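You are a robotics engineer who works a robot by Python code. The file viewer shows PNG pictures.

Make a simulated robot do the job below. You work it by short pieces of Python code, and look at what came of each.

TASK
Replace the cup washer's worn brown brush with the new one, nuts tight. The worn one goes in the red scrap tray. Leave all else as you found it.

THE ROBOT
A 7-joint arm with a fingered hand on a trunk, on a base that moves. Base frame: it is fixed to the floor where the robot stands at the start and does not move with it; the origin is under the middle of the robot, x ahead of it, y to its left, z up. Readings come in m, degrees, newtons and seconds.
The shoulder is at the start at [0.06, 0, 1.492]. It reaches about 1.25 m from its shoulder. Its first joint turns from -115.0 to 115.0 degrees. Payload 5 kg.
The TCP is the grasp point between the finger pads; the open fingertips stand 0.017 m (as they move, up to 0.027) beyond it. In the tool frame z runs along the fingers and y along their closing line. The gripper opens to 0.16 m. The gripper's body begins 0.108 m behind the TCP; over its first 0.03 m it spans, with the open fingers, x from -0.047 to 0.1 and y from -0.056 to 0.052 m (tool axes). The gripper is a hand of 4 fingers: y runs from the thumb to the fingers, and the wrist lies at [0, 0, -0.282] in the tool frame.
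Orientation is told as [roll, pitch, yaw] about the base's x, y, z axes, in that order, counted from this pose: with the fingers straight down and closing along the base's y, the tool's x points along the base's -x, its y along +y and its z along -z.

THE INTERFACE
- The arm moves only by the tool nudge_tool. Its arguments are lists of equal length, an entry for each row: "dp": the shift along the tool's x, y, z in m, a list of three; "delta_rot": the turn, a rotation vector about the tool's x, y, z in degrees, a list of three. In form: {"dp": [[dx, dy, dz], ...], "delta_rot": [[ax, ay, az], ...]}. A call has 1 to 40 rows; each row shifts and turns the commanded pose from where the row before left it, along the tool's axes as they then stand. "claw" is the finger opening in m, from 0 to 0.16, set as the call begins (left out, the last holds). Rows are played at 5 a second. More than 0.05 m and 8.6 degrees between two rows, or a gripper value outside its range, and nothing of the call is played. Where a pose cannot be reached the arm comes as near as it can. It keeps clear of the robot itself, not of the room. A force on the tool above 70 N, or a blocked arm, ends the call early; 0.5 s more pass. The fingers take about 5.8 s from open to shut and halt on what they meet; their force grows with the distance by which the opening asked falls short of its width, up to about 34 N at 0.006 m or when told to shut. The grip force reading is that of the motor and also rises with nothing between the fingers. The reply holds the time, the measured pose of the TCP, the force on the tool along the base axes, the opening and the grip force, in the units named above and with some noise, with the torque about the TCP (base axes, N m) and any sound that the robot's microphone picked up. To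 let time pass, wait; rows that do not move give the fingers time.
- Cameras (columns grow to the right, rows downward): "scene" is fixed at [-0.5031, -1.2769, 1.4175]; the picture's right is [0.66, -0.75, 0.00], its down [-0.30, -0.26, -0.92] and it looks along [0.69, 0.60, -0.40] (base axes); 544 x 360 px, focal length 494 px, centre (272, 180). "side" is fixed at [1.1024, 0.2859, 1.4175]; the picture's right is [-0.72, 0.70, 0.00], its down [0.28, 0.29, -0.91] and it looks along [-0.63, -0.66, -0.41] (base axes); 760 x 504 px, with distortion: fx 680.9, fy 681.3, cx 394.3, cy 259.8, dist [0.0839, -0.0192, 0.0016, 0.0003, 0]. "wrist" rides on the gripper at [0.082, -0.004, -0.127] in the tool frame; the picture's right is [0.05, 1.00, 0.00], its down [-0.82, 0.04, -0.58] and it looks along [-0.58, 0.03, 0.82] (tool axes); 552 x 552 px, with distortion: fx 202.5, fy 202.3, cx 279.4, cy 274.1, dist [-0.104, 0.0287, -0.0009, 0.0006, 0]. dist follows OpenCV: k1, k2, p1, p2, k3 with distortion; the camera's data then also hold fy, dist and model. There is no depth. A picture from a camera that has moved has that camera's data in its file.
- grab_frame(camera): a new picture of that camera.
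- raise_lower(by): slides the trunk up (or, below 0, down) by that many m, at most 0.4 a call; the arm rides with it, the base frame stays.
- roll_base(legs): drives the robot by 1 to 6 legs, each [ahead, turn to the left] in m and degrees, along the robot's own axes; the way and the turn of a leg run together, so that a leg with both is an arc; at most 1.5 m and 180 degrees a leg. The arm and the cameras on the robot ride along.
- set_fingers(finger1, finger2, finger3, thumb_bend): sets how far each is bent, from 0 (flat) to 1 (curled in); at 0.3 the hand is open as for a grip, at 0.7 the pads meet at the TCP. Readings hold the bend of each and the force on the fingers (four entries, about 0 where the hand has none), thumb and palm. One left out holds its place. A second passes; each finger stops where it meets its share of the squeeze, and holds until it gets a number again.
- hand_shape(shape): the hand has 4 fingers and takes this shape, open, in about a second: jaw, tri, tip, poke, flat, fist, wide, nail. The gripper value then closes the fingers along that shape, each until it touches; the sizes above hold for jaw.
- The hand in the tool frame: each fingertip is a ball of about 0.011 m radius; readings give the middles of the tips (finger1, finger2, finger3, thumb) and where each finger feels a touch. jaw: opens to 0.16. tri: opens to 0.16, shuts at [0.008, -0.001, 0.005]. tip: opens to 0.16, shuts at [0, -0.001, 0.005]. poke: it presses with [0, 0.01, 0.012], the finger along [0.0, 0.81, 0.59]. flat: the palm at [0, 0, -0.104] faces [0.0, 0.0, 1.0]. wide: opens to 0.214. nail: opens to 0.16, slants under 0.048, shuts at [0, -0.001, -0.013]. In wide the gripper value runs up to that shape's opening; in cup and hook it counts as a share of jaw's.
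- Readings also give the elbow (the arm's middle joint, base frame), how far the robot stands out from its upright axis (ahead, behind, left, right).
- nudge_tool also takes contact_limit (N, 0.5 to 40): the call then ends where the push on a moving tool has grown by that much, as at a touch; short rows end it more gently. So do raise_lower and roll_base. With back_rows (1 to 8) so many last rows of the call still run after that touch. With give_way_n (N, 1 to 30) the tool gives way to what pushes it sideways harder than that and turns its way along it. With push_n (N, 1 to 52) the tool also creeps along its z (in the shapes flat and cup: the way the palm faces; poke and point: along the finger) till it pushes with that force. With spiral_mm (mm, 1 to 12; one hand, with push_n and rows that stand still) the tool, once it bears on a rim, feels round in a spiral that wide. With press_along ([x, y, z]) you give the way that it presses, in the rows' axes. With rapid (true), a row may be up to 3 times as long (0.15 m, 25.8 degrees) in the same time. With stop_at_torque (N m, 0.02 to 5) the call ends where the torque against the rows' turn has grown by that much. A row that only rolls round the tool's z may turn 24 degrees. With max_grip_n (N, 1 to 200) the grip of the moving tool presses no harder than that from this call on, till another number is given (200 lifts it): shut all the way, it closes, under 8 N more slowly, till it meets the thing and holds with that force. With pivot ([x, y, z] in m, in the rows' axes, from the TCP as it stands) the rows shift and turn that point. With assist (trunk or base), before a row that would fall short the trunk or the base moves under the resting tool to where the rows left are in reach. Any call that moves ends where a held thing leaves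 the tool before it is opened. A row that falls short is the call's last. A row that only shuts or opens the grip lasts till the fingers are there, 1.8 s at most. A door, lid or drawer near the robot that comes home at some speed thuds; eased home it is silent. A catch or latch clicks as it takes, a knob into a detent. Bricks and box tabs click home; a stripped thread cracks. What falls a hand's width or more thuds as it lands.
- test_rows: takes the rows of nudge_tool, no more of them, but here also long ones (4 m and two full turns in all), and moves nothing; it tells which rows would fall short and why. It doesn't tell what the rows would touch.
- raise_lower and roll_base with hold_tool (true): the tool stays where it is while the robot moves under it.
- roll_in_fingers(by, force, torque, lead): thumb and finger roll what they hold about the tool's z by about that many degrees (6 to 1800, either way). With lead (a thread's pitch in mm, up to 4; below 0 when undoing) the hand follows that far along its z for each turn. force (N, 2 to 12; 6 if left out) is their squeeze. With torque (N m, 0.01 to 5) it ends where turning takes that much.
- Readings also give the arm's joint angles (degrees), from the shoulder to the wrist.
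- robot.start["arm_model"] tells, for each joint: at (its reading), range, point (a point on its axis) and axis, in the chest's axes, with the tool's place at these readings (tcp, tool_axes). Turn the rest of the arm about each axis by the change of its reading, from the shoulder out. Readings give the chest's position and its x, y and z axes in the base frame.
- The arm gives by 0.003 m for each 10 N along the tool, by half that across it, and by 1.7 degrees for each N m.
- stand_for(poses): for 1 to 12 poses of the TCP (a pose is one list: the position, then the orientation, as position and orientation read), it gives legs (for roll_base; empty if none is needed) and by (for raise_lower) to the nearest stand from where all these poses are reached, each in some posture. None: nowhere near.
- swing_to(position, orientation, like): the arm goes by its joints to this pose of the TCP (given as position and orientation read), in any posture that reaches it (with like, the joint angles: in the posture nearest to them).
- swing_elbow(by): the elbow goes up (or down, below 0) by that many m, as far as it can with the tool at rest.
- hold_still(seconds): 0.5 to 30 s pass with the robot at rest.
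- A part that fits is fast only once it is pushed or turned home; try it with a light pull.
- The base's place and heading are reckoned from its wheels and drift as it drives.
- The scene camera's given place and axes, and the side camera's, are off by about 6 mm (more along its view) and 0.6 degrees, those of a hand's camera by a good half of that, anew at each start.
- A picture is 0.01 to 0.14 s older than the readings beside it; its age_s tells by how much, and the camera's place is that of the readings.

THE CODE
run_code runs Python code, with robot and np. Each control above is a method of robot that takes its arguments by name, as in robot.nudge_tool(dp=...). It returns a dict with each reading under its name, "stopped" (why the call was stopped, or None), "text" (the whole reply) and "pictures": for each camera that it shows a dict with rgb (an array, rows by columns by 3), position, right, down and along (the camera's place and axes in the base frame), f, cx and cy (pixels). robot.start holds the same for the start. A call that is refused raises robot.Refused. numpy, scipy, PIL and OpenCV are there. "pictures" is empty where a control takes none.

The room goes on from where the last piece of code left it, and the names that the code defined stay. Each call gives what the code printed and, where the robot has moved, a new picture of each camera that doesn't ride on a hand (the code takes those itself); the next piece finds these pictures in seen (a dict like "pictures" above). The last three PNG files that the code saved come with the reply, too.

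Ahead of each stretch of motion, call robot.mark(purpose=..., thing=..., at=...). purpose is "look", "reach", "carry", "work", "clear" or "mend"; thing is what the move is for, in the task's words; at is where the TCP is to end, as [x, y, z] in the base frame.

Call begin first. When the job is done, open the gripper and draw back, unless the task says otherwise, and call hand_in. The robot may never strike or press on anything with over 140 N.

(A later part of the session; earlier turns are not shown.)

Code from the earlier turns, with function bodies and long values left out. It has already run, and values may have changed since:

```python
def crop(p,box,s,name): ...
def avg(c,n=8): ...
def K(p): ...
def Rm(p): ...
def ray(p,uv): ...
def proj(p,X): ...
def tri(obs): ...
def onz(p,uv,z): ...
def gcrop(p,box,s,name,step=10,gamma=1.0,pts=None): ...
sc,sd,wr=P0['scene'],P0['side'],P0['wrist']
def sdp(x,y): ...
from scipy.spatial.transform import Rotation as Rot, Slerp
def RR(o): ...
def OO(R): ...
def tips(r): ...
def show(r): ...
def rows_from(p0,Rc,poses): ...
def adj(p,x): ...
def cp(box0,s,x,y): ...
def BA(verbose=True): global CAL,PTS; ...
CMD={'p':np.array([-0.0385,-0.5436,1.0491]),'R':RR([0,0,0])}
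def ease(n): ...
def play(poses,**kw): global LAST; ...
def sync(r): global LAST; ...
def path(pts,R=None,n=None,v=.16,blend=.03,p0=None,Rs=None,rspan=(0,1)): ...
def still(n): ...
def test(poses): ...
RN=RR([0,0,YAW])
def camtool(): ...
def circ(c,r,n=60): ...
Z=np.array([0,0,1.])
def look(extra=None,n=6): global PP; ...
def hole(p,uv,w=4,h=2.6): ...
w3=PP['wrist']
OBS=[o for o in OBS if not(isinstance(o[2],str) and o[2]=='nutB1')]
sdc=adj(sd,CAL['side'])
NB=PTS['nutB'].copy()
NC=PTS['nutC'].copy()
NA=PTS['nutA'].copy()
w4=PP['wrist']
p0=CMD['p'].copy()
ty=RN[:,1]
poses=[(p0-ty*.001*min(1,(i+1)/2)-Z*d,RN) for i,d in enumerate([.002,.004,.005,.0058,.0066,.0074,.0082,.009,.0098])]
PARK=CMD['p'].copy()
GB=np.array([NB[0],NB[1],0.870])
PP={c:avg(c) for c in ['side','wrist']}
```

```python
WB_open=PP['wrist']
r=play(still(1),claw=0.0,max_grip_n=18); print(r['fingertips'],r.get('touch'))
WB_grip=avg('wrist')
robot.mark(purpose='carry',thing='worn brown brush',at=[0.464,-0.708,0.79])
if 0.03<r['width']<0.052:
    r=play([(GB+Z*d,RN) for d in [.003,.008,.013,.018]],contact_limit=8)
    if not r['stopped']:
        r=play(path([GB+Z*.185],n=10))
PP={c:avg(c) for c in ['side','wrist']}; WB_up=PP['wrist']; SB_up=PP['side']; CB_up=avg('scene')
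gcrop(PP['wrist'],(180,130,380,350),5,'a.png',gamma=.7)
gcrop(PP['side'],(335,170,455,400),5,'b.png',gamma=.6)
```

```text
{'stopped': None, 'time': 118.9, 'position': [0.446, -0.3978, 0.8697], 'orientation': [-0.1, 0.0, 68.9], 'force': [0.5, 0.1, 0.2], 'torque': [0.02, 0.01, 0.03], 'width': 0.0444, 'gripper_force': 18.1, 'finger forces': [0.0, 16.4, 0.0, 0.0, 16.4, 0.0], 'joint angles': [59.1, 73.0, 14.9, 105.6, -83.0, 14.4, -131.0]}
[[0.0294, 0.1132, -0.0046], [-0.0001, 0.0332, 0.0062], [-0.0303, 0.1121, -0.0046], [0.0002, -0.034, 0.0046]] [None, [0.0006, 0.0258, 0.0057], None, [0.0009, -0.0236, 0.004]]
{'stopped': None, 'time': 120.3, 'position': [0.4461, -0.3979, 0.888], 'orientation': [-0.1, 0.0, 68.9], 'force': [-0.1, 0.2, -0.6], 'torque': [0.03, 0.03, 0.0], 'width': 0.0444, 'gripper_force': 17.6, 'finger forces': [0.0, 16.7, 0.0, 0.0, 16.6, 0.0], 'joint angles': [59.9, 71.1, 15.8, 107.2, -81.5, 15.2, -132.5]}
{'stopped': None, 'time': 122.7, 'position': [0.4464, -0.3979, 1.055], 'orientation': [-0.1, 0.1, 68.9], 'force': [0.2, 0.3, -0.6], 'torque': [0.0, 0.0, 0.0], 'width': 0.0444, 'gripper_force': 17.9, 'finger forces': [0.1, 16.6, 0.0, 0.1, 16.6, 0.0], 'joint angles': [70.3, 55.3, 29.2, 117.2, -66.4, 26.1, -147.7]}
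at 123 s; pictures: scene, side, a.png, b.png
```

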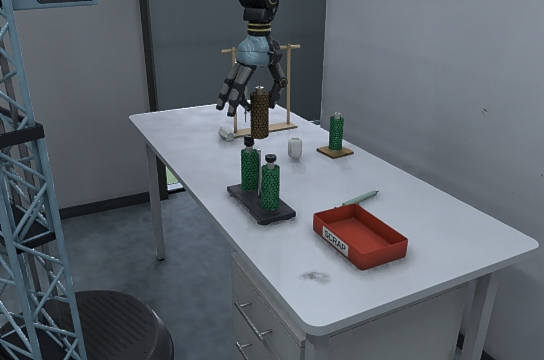

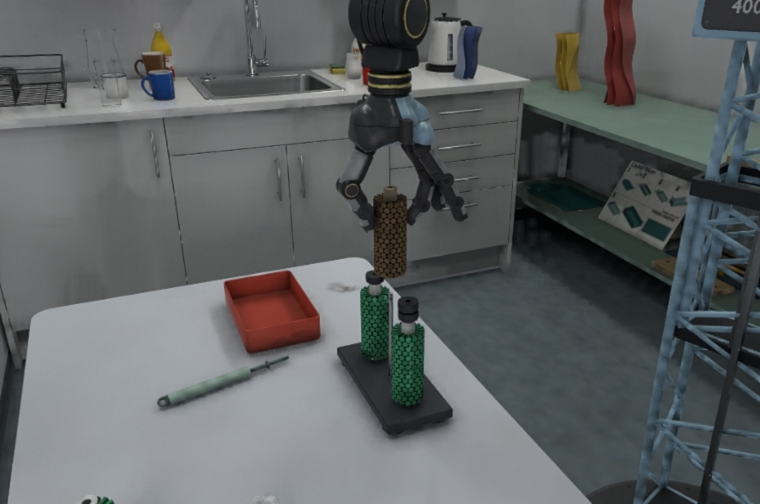

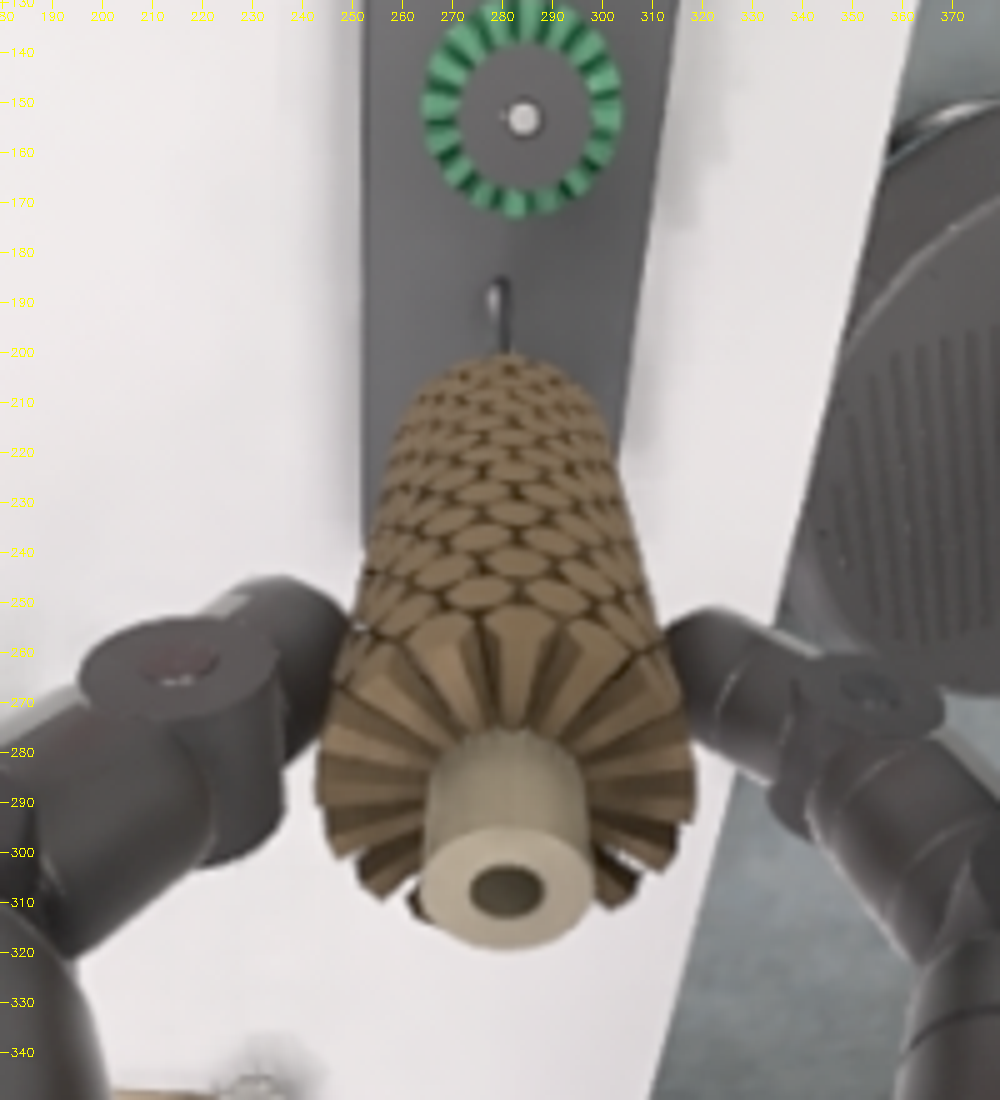

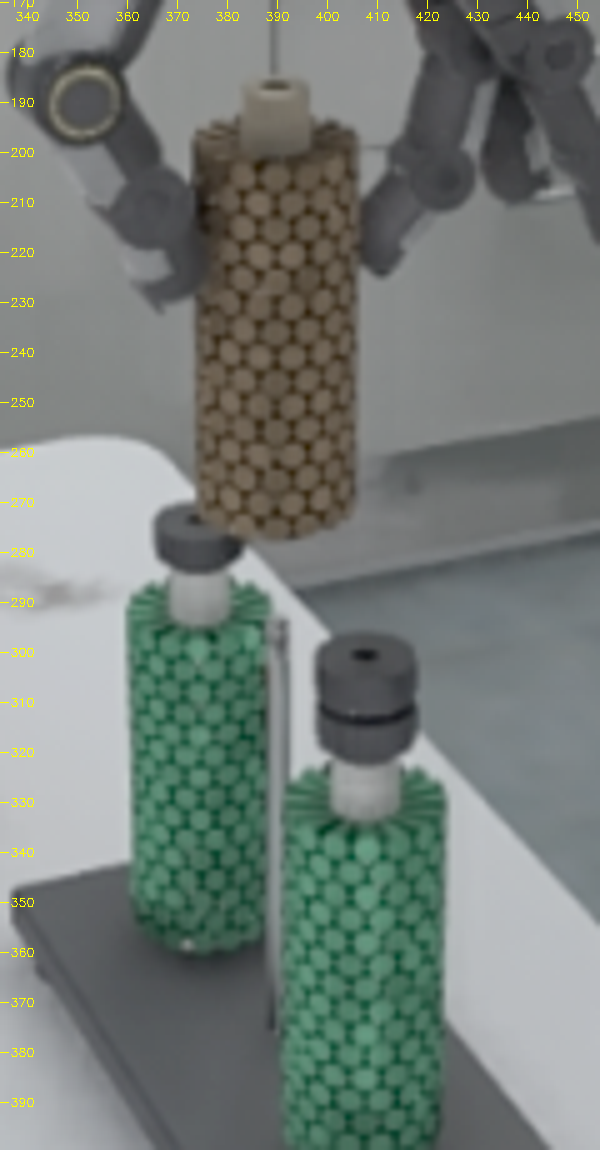

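```python
scc=adj(sc,CAL['scene'])
TC=np.mean([PTS['tray%d'%i] for i in range(1,5)],0)
a=(PTS['tray1']+PTS['tray2']-PTS['tray3']-PTS['tray4']); a[2]=0; a/=np.linalg.norm(a); b=np.cross(Z,a)
print(TC,np.degrees(np.arctan2(a[1],a[0])))
def rect(c,a,b,ha,hb,z):
    t=np.linspace(-1,1,25)[:,None]; c=np.r_[c[:2],z]
    return np.vstack([c+a*ha*t+b*hb,c+a*ha*t-b*hb,c+b*hb*t+a*ha,c+b*hb*t-a*ha])
TR=np.vstack([rect(TC,a,b,.11,.07,.799),rect(TC,a,b,.11,.07,.752)])
gcrop(sd,(210,255,335,365),8,'a.png',pts=proj(sdc,TR))
gcrop(sc,(300,190,420,280),8,'b.png',pts=proj(scc,TR))
gcrop(w3,(280,285,370,385),9,'c.png',pts=proj(adj(w3,CAL['wrist']),TR))
def tilt(deg): return Rot.from_rotvec(np.cross(Z,a)*np.radians(deg)).as_matrix()@RN   # +: wrist toward +a
for sgn in [1,-1]:
    Rt=tilt(40*sgn); print(Rt[:,2])
    c0=np.r_[TC[:2],0]
    poses=path([np.r_[TC[:2],1.055],c0-sgn*a*.02+Z*.86],Rt,n=18,blend=.17,rspan=(.15,.9))+[(c0+sgn*a*.03+Z*.795,RN)]
    test(poses)
```

```text
[ 0.45761436 -0.72458249  0.79925812] 68.29887511226302
[-0.23768036 -0.59723024 -0.76604444]
would fall short: row 19 (row 19: joint 7 at its end (1 is at the shoulder); short by 0.025 m and 12.0 degrees; another posture of the arm reaches the last pose; with assist the robot looks for a place from which the rows are in reach)
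fingertips at the last pose, as now bent (base frame): [[0.37, -0.691, 0.79], [0.439, -0.685, 0.789], [0.386, -0.633, 0.793], [0.501, -0.709, 0.791]]
[ 0.23768036  0.59723024 -0.76604444]
would fall short: row 8, 9, 10, 11, 12, 13, 14, 15, 16, 17, 18, 19 (row 8: joint 7 at its end (1 is at the shoulder); short by 0.02 m and 2.0 degrees; another posture of the arm reaches the last pose; with assist the robot looks for a place from which the rows are in reach)
fingertips at the last pose, as now bent (base frame): [[0.348, -0.746, 0.79], [0.417, -0.74, 0.789], [0.364, -0.688, 0.793], [0.479, -0.764, 0.791]]
at 123 s; pictures: scene, side, a.png, b.png, c.png
```

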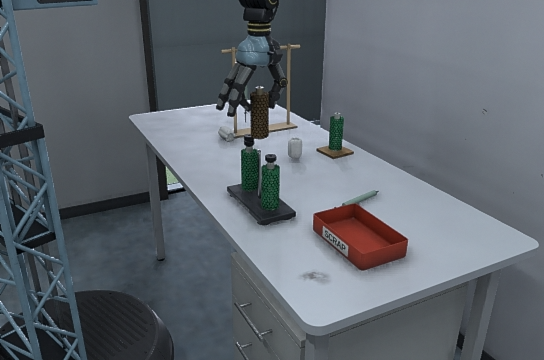

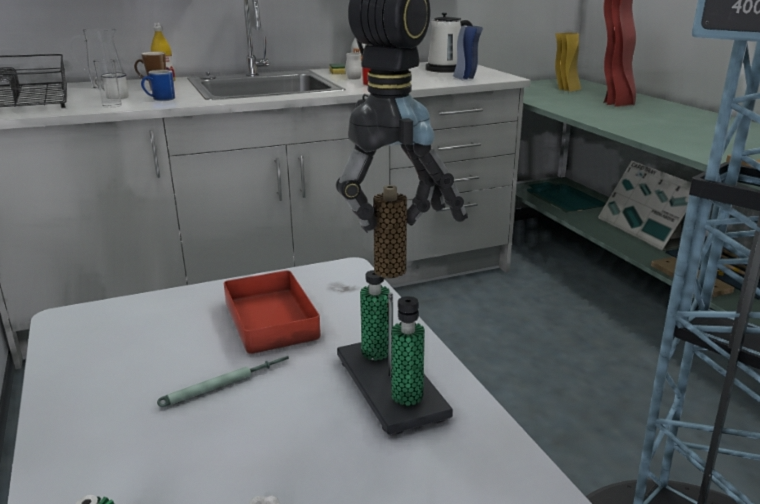

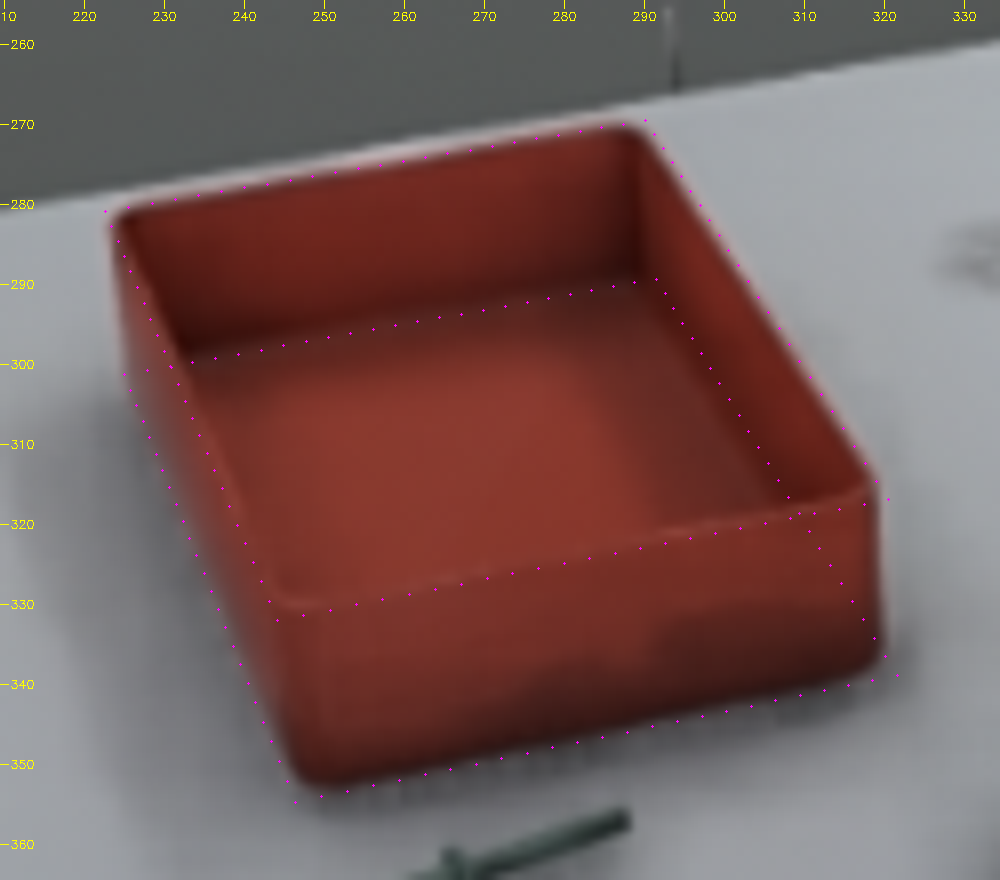

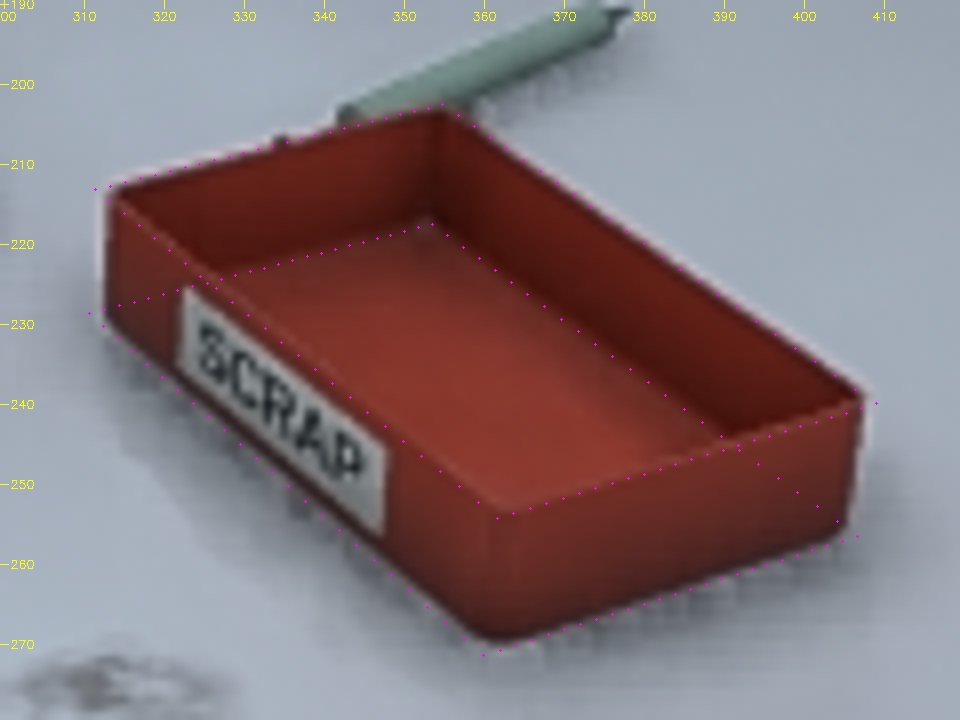

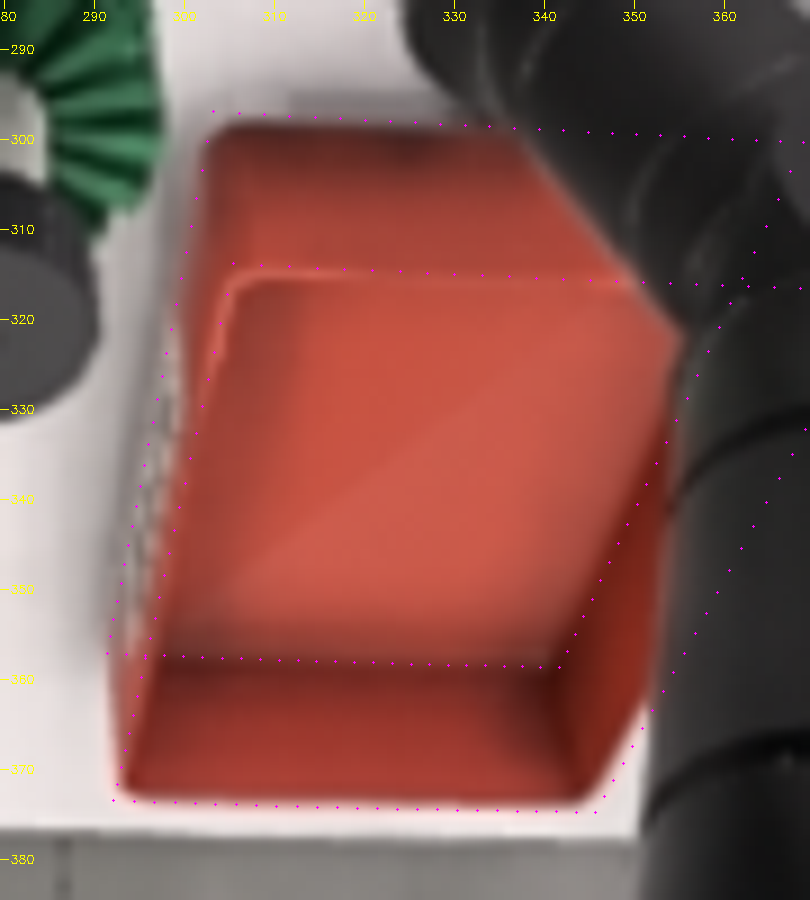

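```python
c0=np.r_[TC[:2],0]; FL=0.755; LB=0.865-0.772; RB=.024
def Gpose(theta,s_contact,hand,dz=0):
    t=np.radians(theta); G=c0+a*(s_contact+LB*np.sin(t)-RB*np.cos(t))+Z*(FL+LB*np.cos(t)+RB*np.sin(t)+dz)
    R=tilt(hand); return (G-R[:,2]*.005,R)
for fin in [10,20,28]:
    e=Gpose(48,-.055,48,.004)
    poses=path([np.r_[e[0][:2],1.055],e[0]],e[1],n=17,blend=.17,rspan=(.2,.9))
    poses+=[Gpose(48+(84-48)*t,-.055+.004*t,48+(fin-48)*t,.004*(1-min(1,4*t))) for t in ease(9)]
    print(fin,poses[-1][0].round(3)); test(poses)
    p,R=poses[-1]
    test(poses+[(p+Z*.17,R),(np.r_[PTS['new'][:2],.96],RR([0,0,20])),(np.r_[PTS['new'][:2],.86],RR([0,0,20]))])
print(robot.stand_for(poses=[[.9505,-.316,.86,0,0,20],[.9505,-.316,1.05,0,0,20],[.445,-.398,1.05,0,0,69],[.445,-.398,.87,0,0,69]])['text'])
```

```text
10 [ 0.472 -0.688  0.794]
every row is in reach
fingertips at the last pose, as now bent (base frame): [[0.374, -0.682, 0.794], [0.442, -0.676, 0.788], [0.389, -0.624, 0.787], [0.505, -0.7, 0.79]]
would fall short: row 28, 29 (row 28: the arm is stretched; short by 0.028 m and 2.0 degrees; the last pose is in reach with the trunk moved by -0.2 m; with assist the robot looks for a place from which the rows are in reach)
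fingertips at the last pose, as now bent (base frame): [[0.89, -0.236, 0.855], [0.939, -0.284, 0.854], [0.944, -0.209, 0.857], [0.962, -0.346, 0.856]]
20 [ 0.473 -0.687  0.793]
every row is in reach
fingertips at the last pose, as now bent (base frame): [[0.374, -0.68, 0.799], [0.442, -0.677, 0.788], [0.389, -0.625, 0.782], [0.505, -0.7, 0.789]]
would fall short: row 28, 29 (row 28: the arm is stretched; short by 0.029 m and 2.0 degrees; the last pose is in reach with the trunk moved by -0.2 m; with assist the robot looks for a place from which the rows are in reach)
fingertips at the last pose, as now bent (base frame): [[0.89, -0.236, 0.854], [0.939, -0.283, 0.853], [0.944, -0.209, 0.857], [0.962, -0.346, 0.855]]
28 [ 0.473 -0.686  0.793]
every row is in reach
fingertips at the last pose, as now bent (base frame): [[0.375, -0.679, 0.803], [0.442, -0.677, 0.788], [0.389, -0.626, 0.778], [0.505, -0.7, 0.789]]
would fall short: row 28, 29 (row 28: the arm is stretched; short by 0.033 m and 3.0 degrees; the last pose is in reach with the trunk moved by -0.2 m; with assist the robot looks for a place from which the rows are in reach)
fingertips at the last pose, as now bent (base frame): [[0.89, -0.236, 0.854], [0.939, -0.284, 0.853], [0.944, -0.209, 0.857], [0.963, -0.346, 0.856]]
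legs: [[0.225, 0.0]]
by: -0.1
at 123 s; pictures: scene, side
```

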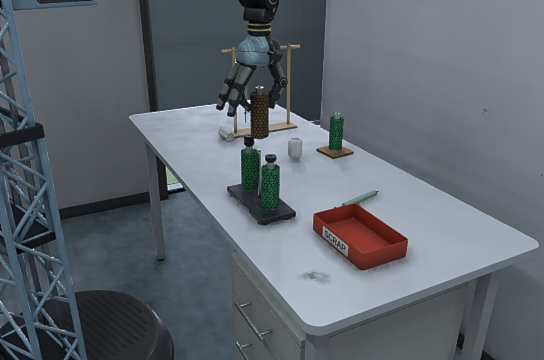

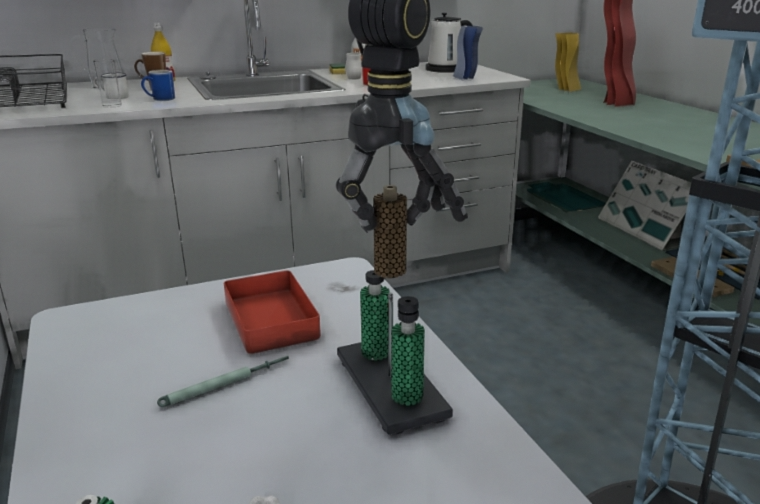

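```python
robot.mark(purpose='carry',thing='worn brown brush',at=[0.473,-0.687,0.793])
e=Gpose(48,-.055,48,.004)
r=play(path([np.r_[e[0][:2],1.055],e[0]],e[1],n=17,blend=.17,rspan=(.2,.9)))
PP={c:avg(c,3) for c in ['side','wrist']}
gcrop(PP['wrist'],(100,100,460,420),3,'a.png',step=20,pts=proj(adj(PP['wrist'],CAL['wrist']),TR))
gcrop(PP['side'],(200,210,360,370),6,'b.png',gamma=.7)
```

```text
{'stopped': None, 'time': 126.5, 'position': [0.4597, -0.7218, 0.8427], 'orientation': [0.8, 47.9, 69.3], 'force': [1.0, 0.0, -1.0], 'torque': [-0.01, -0.03, 0.02], 'width': 0.0444, 'gripper_force': 18.0, 'finger forces': [0.0, 16.6, 0.0, 0.0, 16.6, 0.0], 'joint angles': [49.7, 90.6, 2.9, 67.5, -97.1, 43.9, -121.2]}
at 127 s; pictures: scene, side, a.png, b.png
```

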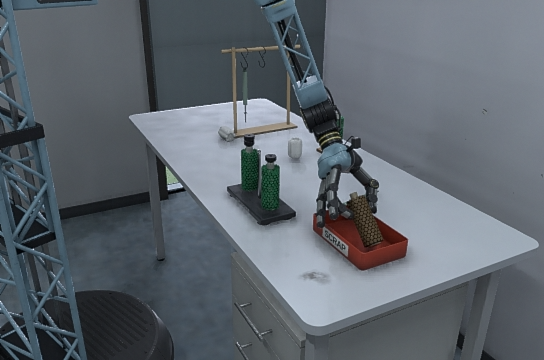

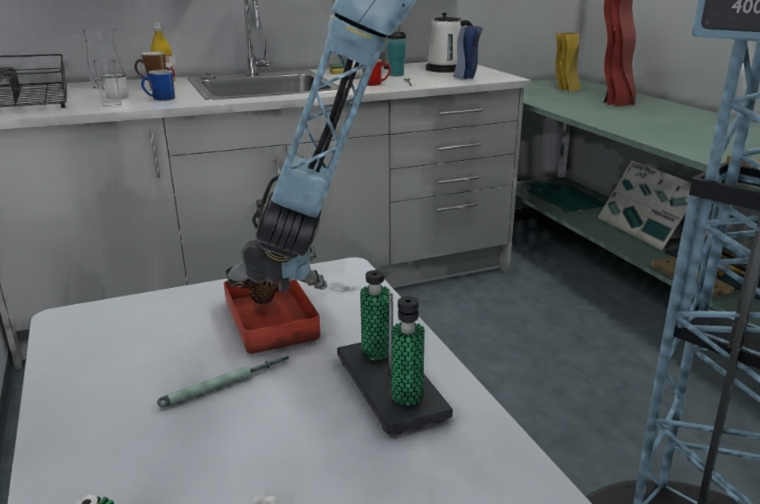

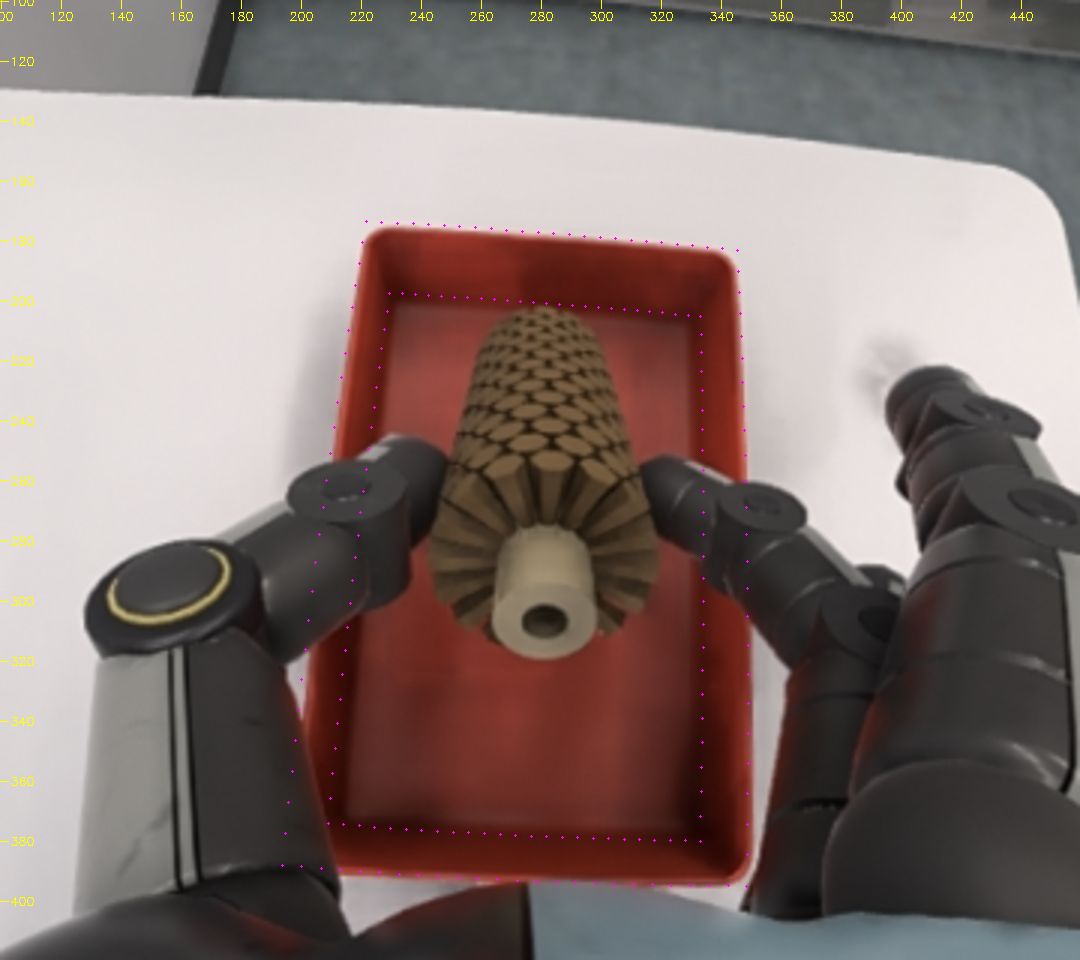

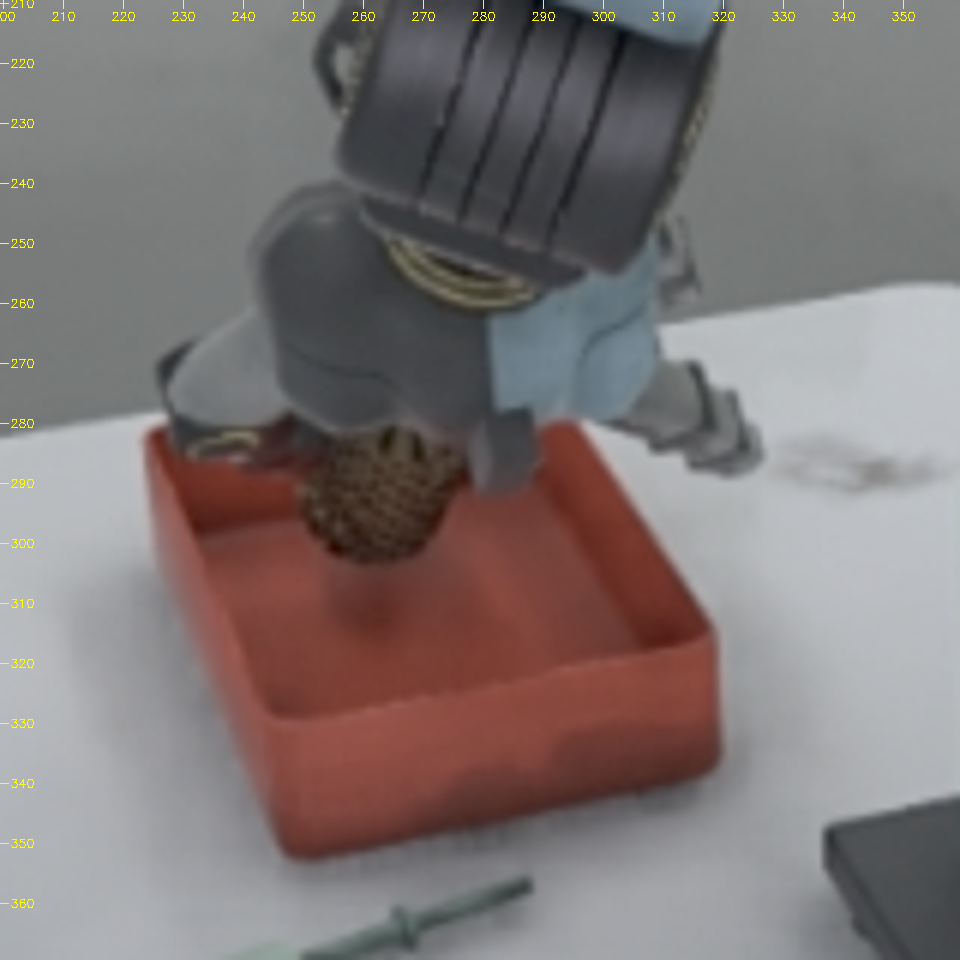

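```python
poses=[Gpose(48+(85-48)*t,-.055+.004*t,48+(20-48)*max(0,(t-.15)/.85),.004*(1-min(1,4*t))) for t in ease(10)]
r=play(poses,claw=0.0,max_grip_n=6,contact_limit=8)
PP={c:avg(c,3) for c in ['side','wrist']}
gcrop(PP['wrist'],(100,100,460,420),3,'a.png',step=20,pts=proj(adj(PP['wrist'],CAL['wrist']),TR))
gcrop(PP['side'],(200,210,360,370),6,'b.png',gamma=.7)
```

```text
{'stopped': None, 'time': 129.8, 'position': [0.4741, -0.687, 0.7924], 'orientation': [0.5, 20.1, 69.2], 'force': [-0.3, 0.9, -0.1], 'torque': [-0.03, 0.02, 0.01], 'width': 0.0432, 'gripper_force': 5.8, 'finger forces': [0.0, 5.0, 0.1, 0.1, 5.1, 0.0], 'joint angles': [64.0, 91.9, 19.5, 63.0, -76.9, 34.5, -156.9]}
at 130 s; pictures: scene, side, a.png, b.png
```

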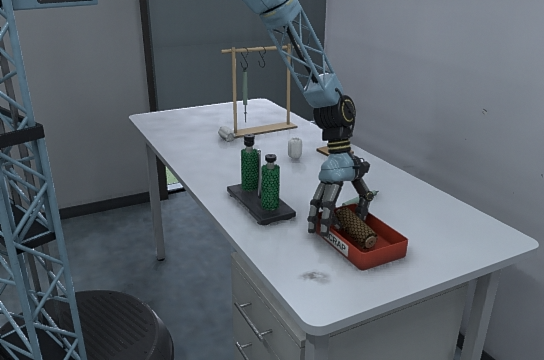

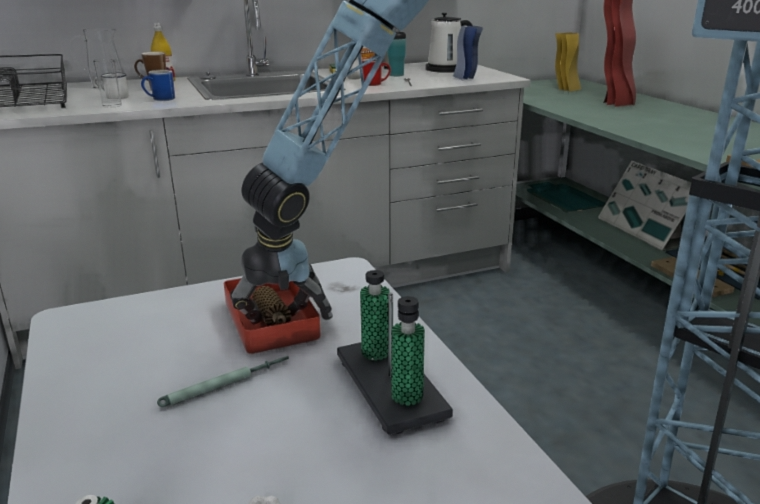

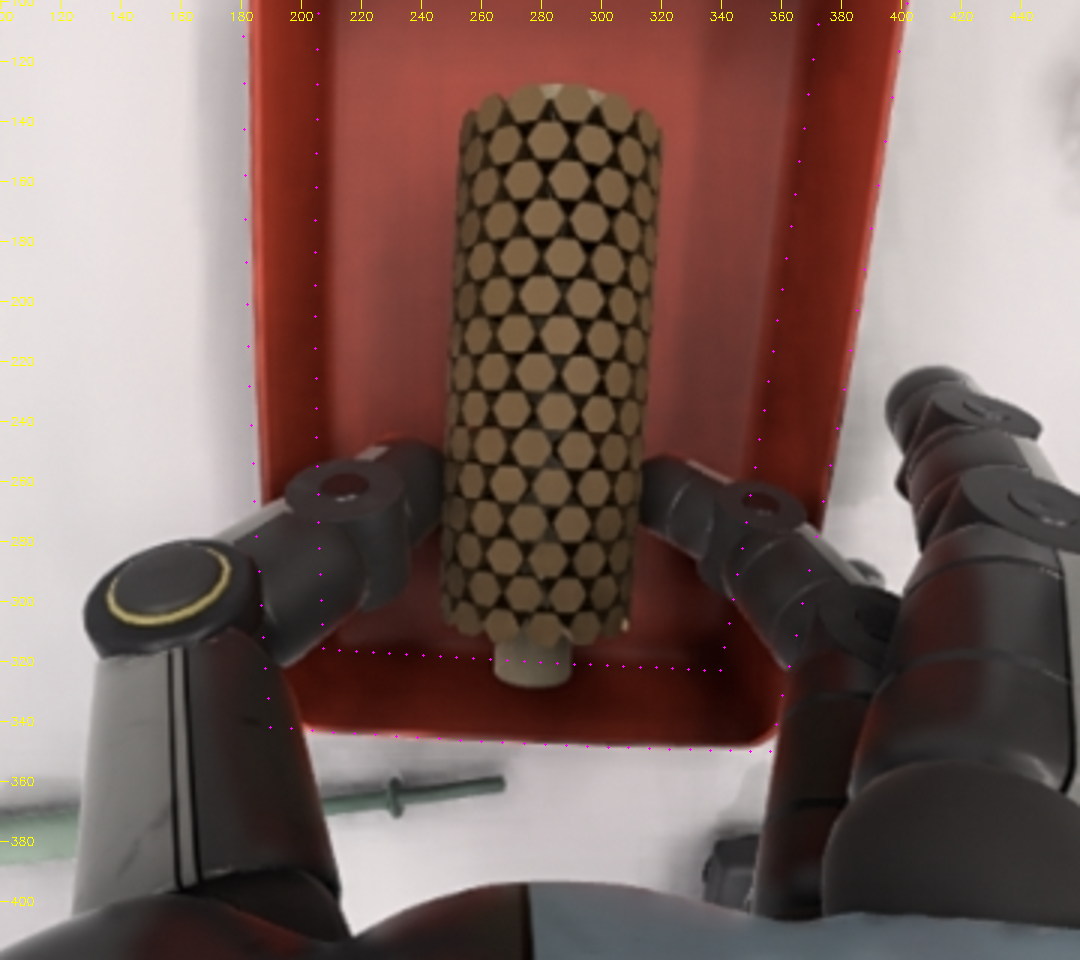

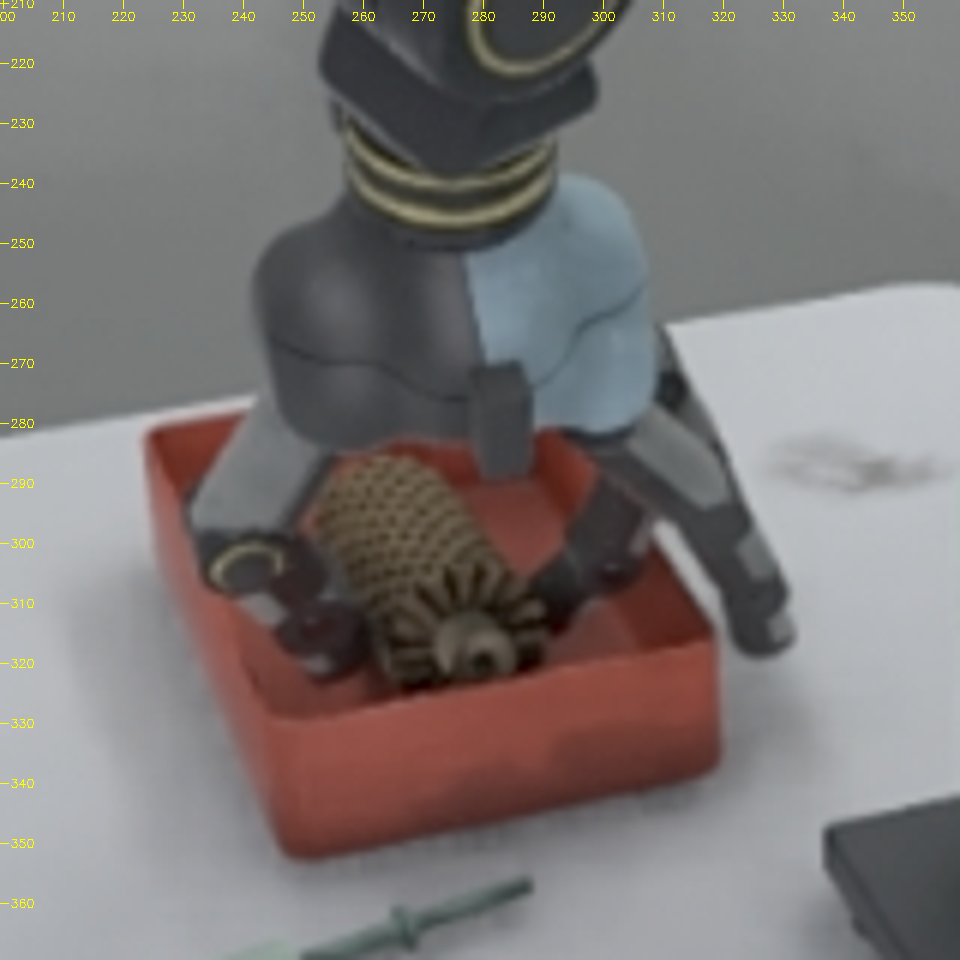

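```python
NW=PTS['new'].copy(); print(NW)
p=CMD['p'].copy()
for yaw in [-20,20,45]:
  for z in [1.055,1.09]:
    print(yaw,z); test(path([p+Z*.14+a*.01,np.r_[NW[:2],z]],RR([0,0,yaw]),blend=.1,rspan=(.1,.9)))
for pit in [-20,-25]:
    R=RR([0,pit,-19.5]); print(pit,R[:,2],R[:,0])
    test(path([p+Z*.19+a*.01,np.r_[NW[:2],.97],np.r_[NW[:2],.86]],R,blend=.1,rspan=(.1,.8))+[(np.r_[NW[:2],1.055],R)])
gcrop(avg('scene'),(325,200,405,265),12,'a.png',gamma=.7)
```

```text
[ 0.95053949 -0.31588062  0.90444796]
-20 1.055
every row is in reach
fingertips at the last pose, as now bent (base frame): [[0.955, -0.215, 1.05], [0.962, -0.283, 1.048], [1.011, -0.236, 1.051], [0.939, -0.346, 1.051]]
-20 1.09
every row is in reach
fingertips at the last pose, as now bent (base frame): [[0.955, -0.215, 1.085], [0.962, -0.284, 1.083], [1.011, -0.236, 1.085], [0.94, -0.347, 1.086]]
20 1.055
every row is in reach
fingertips at the last pose, as now bent (base frame): [[0.89, -0.236, 1.05], [0.94, -0.284, 1.048], [0.947, -0.216, 1.051], [0.963, -0.347, 1.051]]
20 1.09
every row is in reach
fingertips at the last pose, as now bent (base frame): [[0.89, -0.236, 1.085], [0.94, -0.284, 1.083], [0.947, -0.216, 1.086], [0.963, -0.347, 1.086]]
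45 1.055
every row is in reach
fingertips at the last pose, as now bent (base frame): [[0.863, -0.269, 1.049], [0.928, -0.291, 1.047], [0.906, -0.227, 1.05], [0.975, -0.338, 1.05]]
45 1.09
every row is in reach
fingertips at the last pose, as now bent (base frame): [[0.862, -0.269, 1.084], [0.927, -0.291, 1.082], [0.905, -0.227, 1.085], [0.975, -0.338, 1.085]]
-20 [ 0.32240238 -0.11416867 -0.93969262] [-0.88579325  0.31367584 -0.34202014]
every row is in reach
fingertips at the last pose, as now bent (base frame): [[0.958, -0.216, 1.04], [0.964, -0.284, 1.048], [1.01, -0.236, 1.061], [0.941, -0.347, 1.051]]
-25 [ 0.39837751 -0.14107287 -0.90630779] [-0.85432332  0.30253176 -0.42261826]
every row is in reach
fingertips at the last pose, as now bent (base frame): [[0.959, -0.217, 1.037], [0.965, -0.284, 1.048], [1.009, -0.235, 1.064], [0.941, -0.347, 1.051]]
at 130 s; pictures: scene, side, a.png
```

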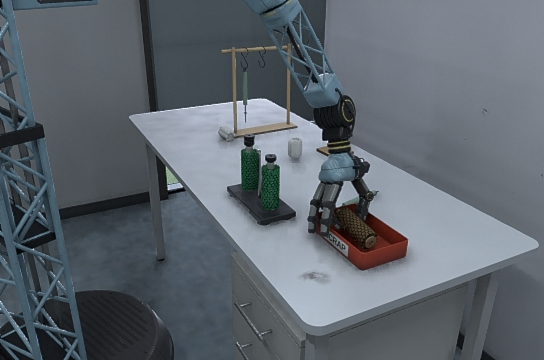

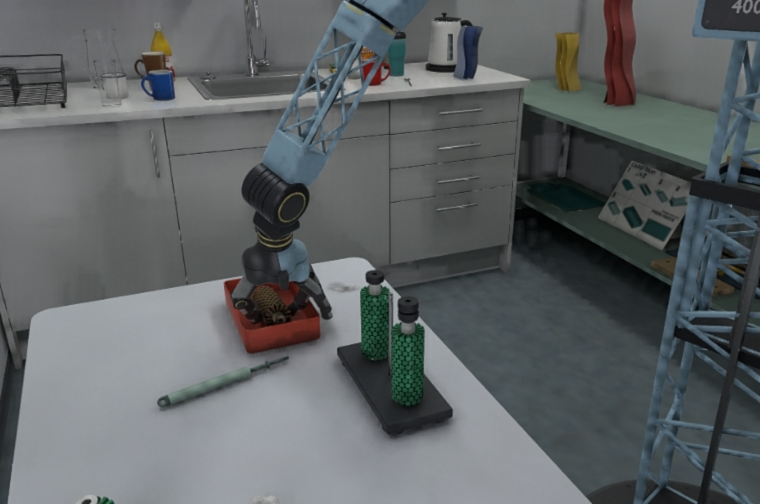

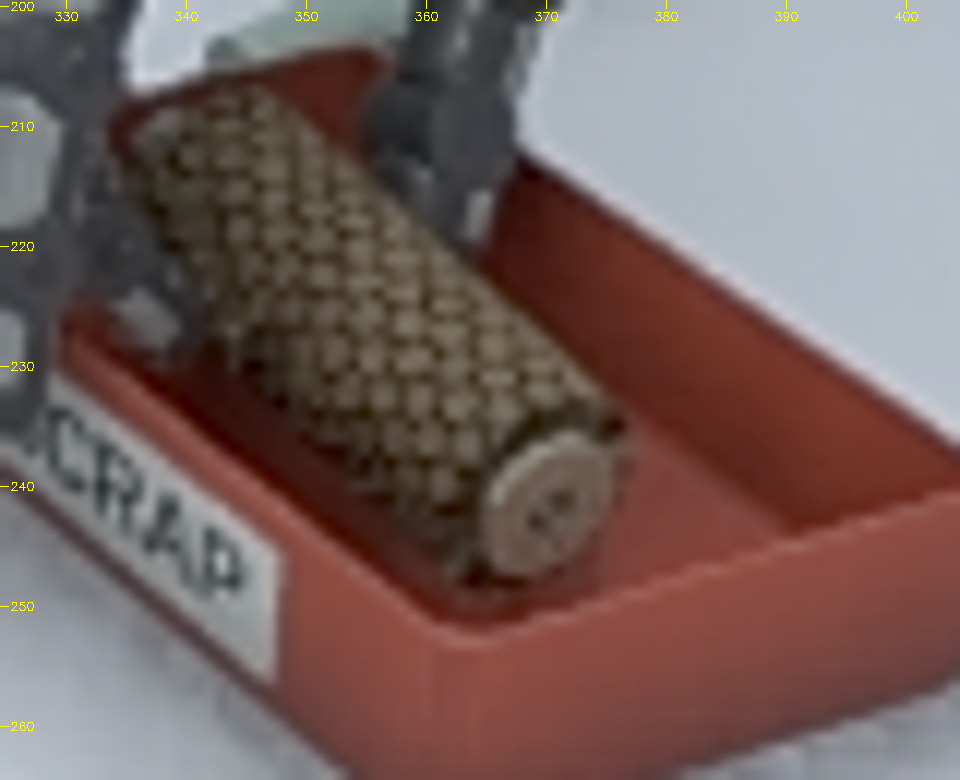

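```python
robot.mark(purpose='clear',thing='worn brown brush',at=(p+Z*.05).round(3).tolist())
r=play(still(1),claw=0.054)
RW=RR([0,0,35])
full=path([p+Z*.17+a*.01,np.r_[NW[:2],1.07]],RW,blend=.11,rspan=(.1,.9))
print(len(full))
robot.mark(purpose='reach',thing='new brush',at=[0.9505,-0.316,0.86])
r=play(full[:4])
r=play(full[4:],claw=0.066,max_grip_n=20)
PP={c:avg(c) for c in ['side','wrist']}; w5=PP['wrist']
MB=lambda c: np.vstack([circ(c,.0105,30),circ(c-Z*.018,.024),circ(c-Z*.139,.024)])
gcrop(w5,(220,150,340,270),8,'a.png',pts=proj(adj(w5,CAL['wrist']),MB(NW)))
print(r['text'])
```

```text
{'stopped': None, 'time': 131.4, 'position': [0.4737, -0.6874, 0.7926], 'orientation': [0.5, 20.1, 69.2], 'force': [0.5, -0.1, -0.2], 'torque': [-0.01, 0.01, -0.01], 'width': 0.0529, 'gripper_force': 0.0, 'finger forces': [0.1, 0.1, 0.0, 0.0, 0.0, 0.1], 'joint angles': [64.1, 91.9, 19.4, 63.0, -76.9, 34.4, -156.9]}
25
{'stopped': None, 'time': 132.7, 'position': [0.4726, -0.6823, 0.8382], 'orientation': [0.4, 20.1, 69.2], 'force': [-0.8, 0.2, -0.1], 'torque': [0.0, 0.02, 0.0], 'width': 0.0528, 'gripper_force': 0.0, 'finger forces': [0.0, 0.0, 0.0, 0.1, 0.1, 0.0], 'joint angles': [64.9, 86.2, 19.7, 69.6, -77.6, 34.8, -154.9]}
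{'stopped': None, 'time': 137.4, 'position': [0.9517, -0.3147, 1.0697], 'orientation': [0.3, -0.1, 35.1], 'force': [-0.4, 0.4, 0.2], 'torque': [0.0, -0.02, 0.03], 'width': 0.0651, 'gripper_force': 0.0, 'finger forces': [0.0, 0.0, 0.0, 0.0, 0.0, 0.0], 'joint angles': [27.6, 89.3, 41.4, 25.3, -44.0, 72.0, -135.4]}
time: 137.4
position: [0.9517, -0.3147, 1.0697]
orientation: [0.3, -0.1, 35.1]
force: [-0.4, 0.4, 0.2]
torque: [0.0, -0.02, 0.03]
width: 0.0651
gripper_force: 0.0
shape: tip
bend: [0.02, 0.53, 0.01, 0.54]
finger forces: [0.0, 0.0, 0.0, 0.0, 0.0, 0.0]
fingertips: [[0.0299, 0.1244, -0.0147], [0.0004, 0.044, 0.0073], [-0.0304, 0.1243, -0.0146], [-0.0006, -0.0449, 0.0041]]
joint angles: [27.6, 89.3, 41.4, 25.3, -44.0, 72.0, -135.4]
elbow: [0.5154, -0.2059, 1.4617]
joints allow a turn about the tool's z of: [310.0, -40.0]
trunk travel left (down, up): [-0.845, 0.145]
robot x, y, heading: [0.0015, 0.0008, 0.1]
stands out: [1.016, 0.31, 0.35, 0.398]
chest position: [0.0004, 0.0004, 1.4913]
chest axes: [[1.0, 0.0, -0.0003], [0.0, 1.0, 0.0], [0.0003, 0.0, 1.0]]
at 137 s; pictures: scene, side, a.png
```

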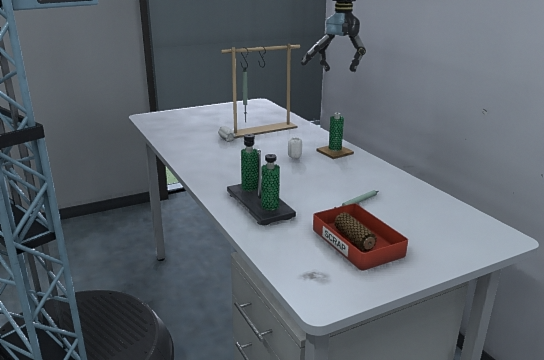

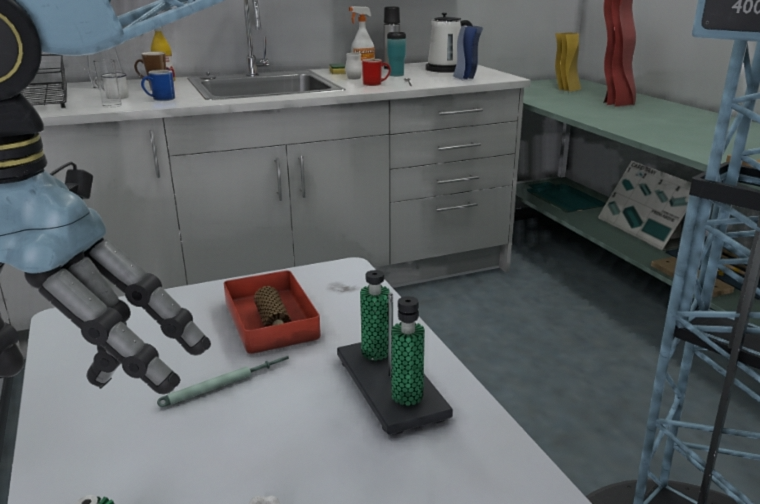

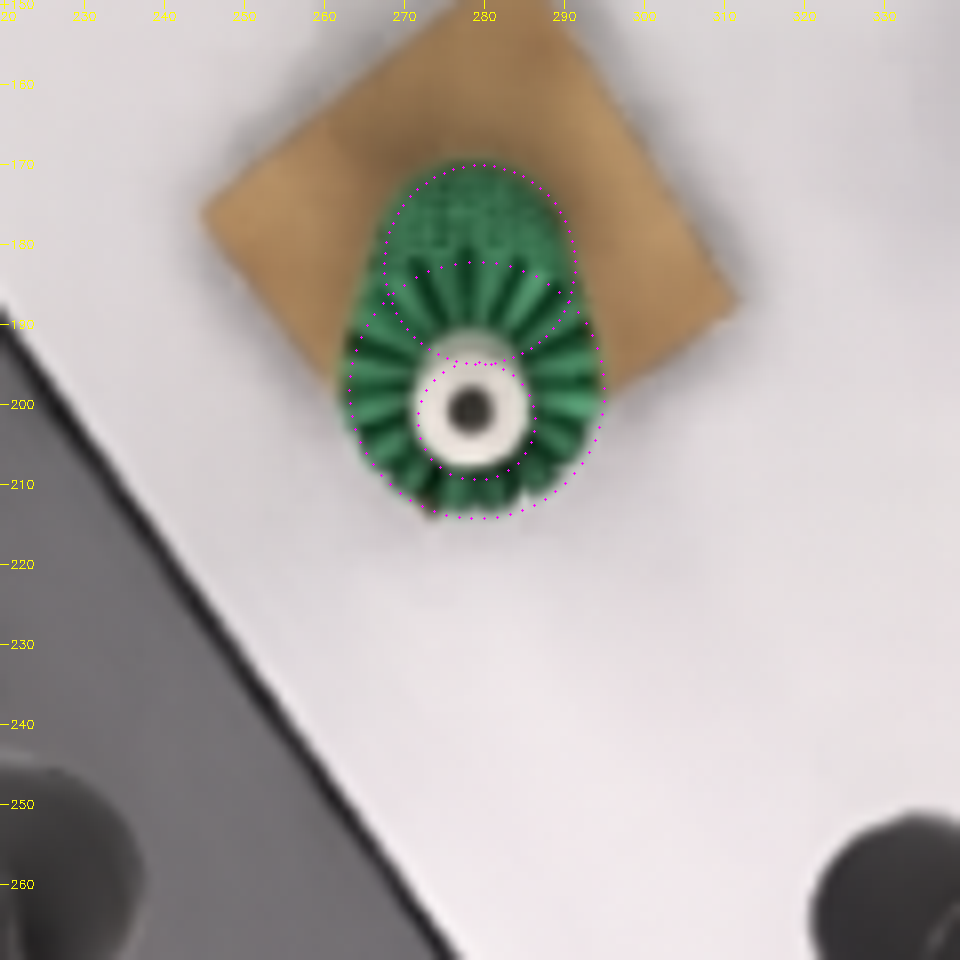

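```python
OBS.append(('wrist',w5,'new',cp((220,150),8,470,411),.5)); _c,_p=dict(CAL),dict(PTS); BA(False); NW=PTS['new'].copy(); CAL,PTS=_c,_p; print(NW)
r=robot.raise_lower(by=-0.21); show(r); CMD['p']=CMD['p']-Z*.21
w6=avg('wrist')
gcrop(w6,(220,200,340,330),8,'a.png',gamma=.8); gcrop(WB_up,(220,200,340,330),8,'b.png',gamma=.8)
```

```text
[ 0.94940981 -0.31742051  0.90354675]
{'stopped': None, 'time': 140.6, 'position': [0.9528, -0.3148, 0.8599], 'orientation': [0.2, -0.1, 35.1], 'force': [-0.4, -0.1, -0.2], 'torque': [0.02, 0.03, -0.04], 'width': 0.0651, 'gripper_force': 0.1, 'finger forces': [0.0, 0.0, 0.0, 0.0, 0.0, 0.0], 'joint angles': [27.9, 89.2, 42.5, 25.8, -45.2, 72.0, -135.0]}
at 141 s; pictures: scene, side, a.png, b.png
```

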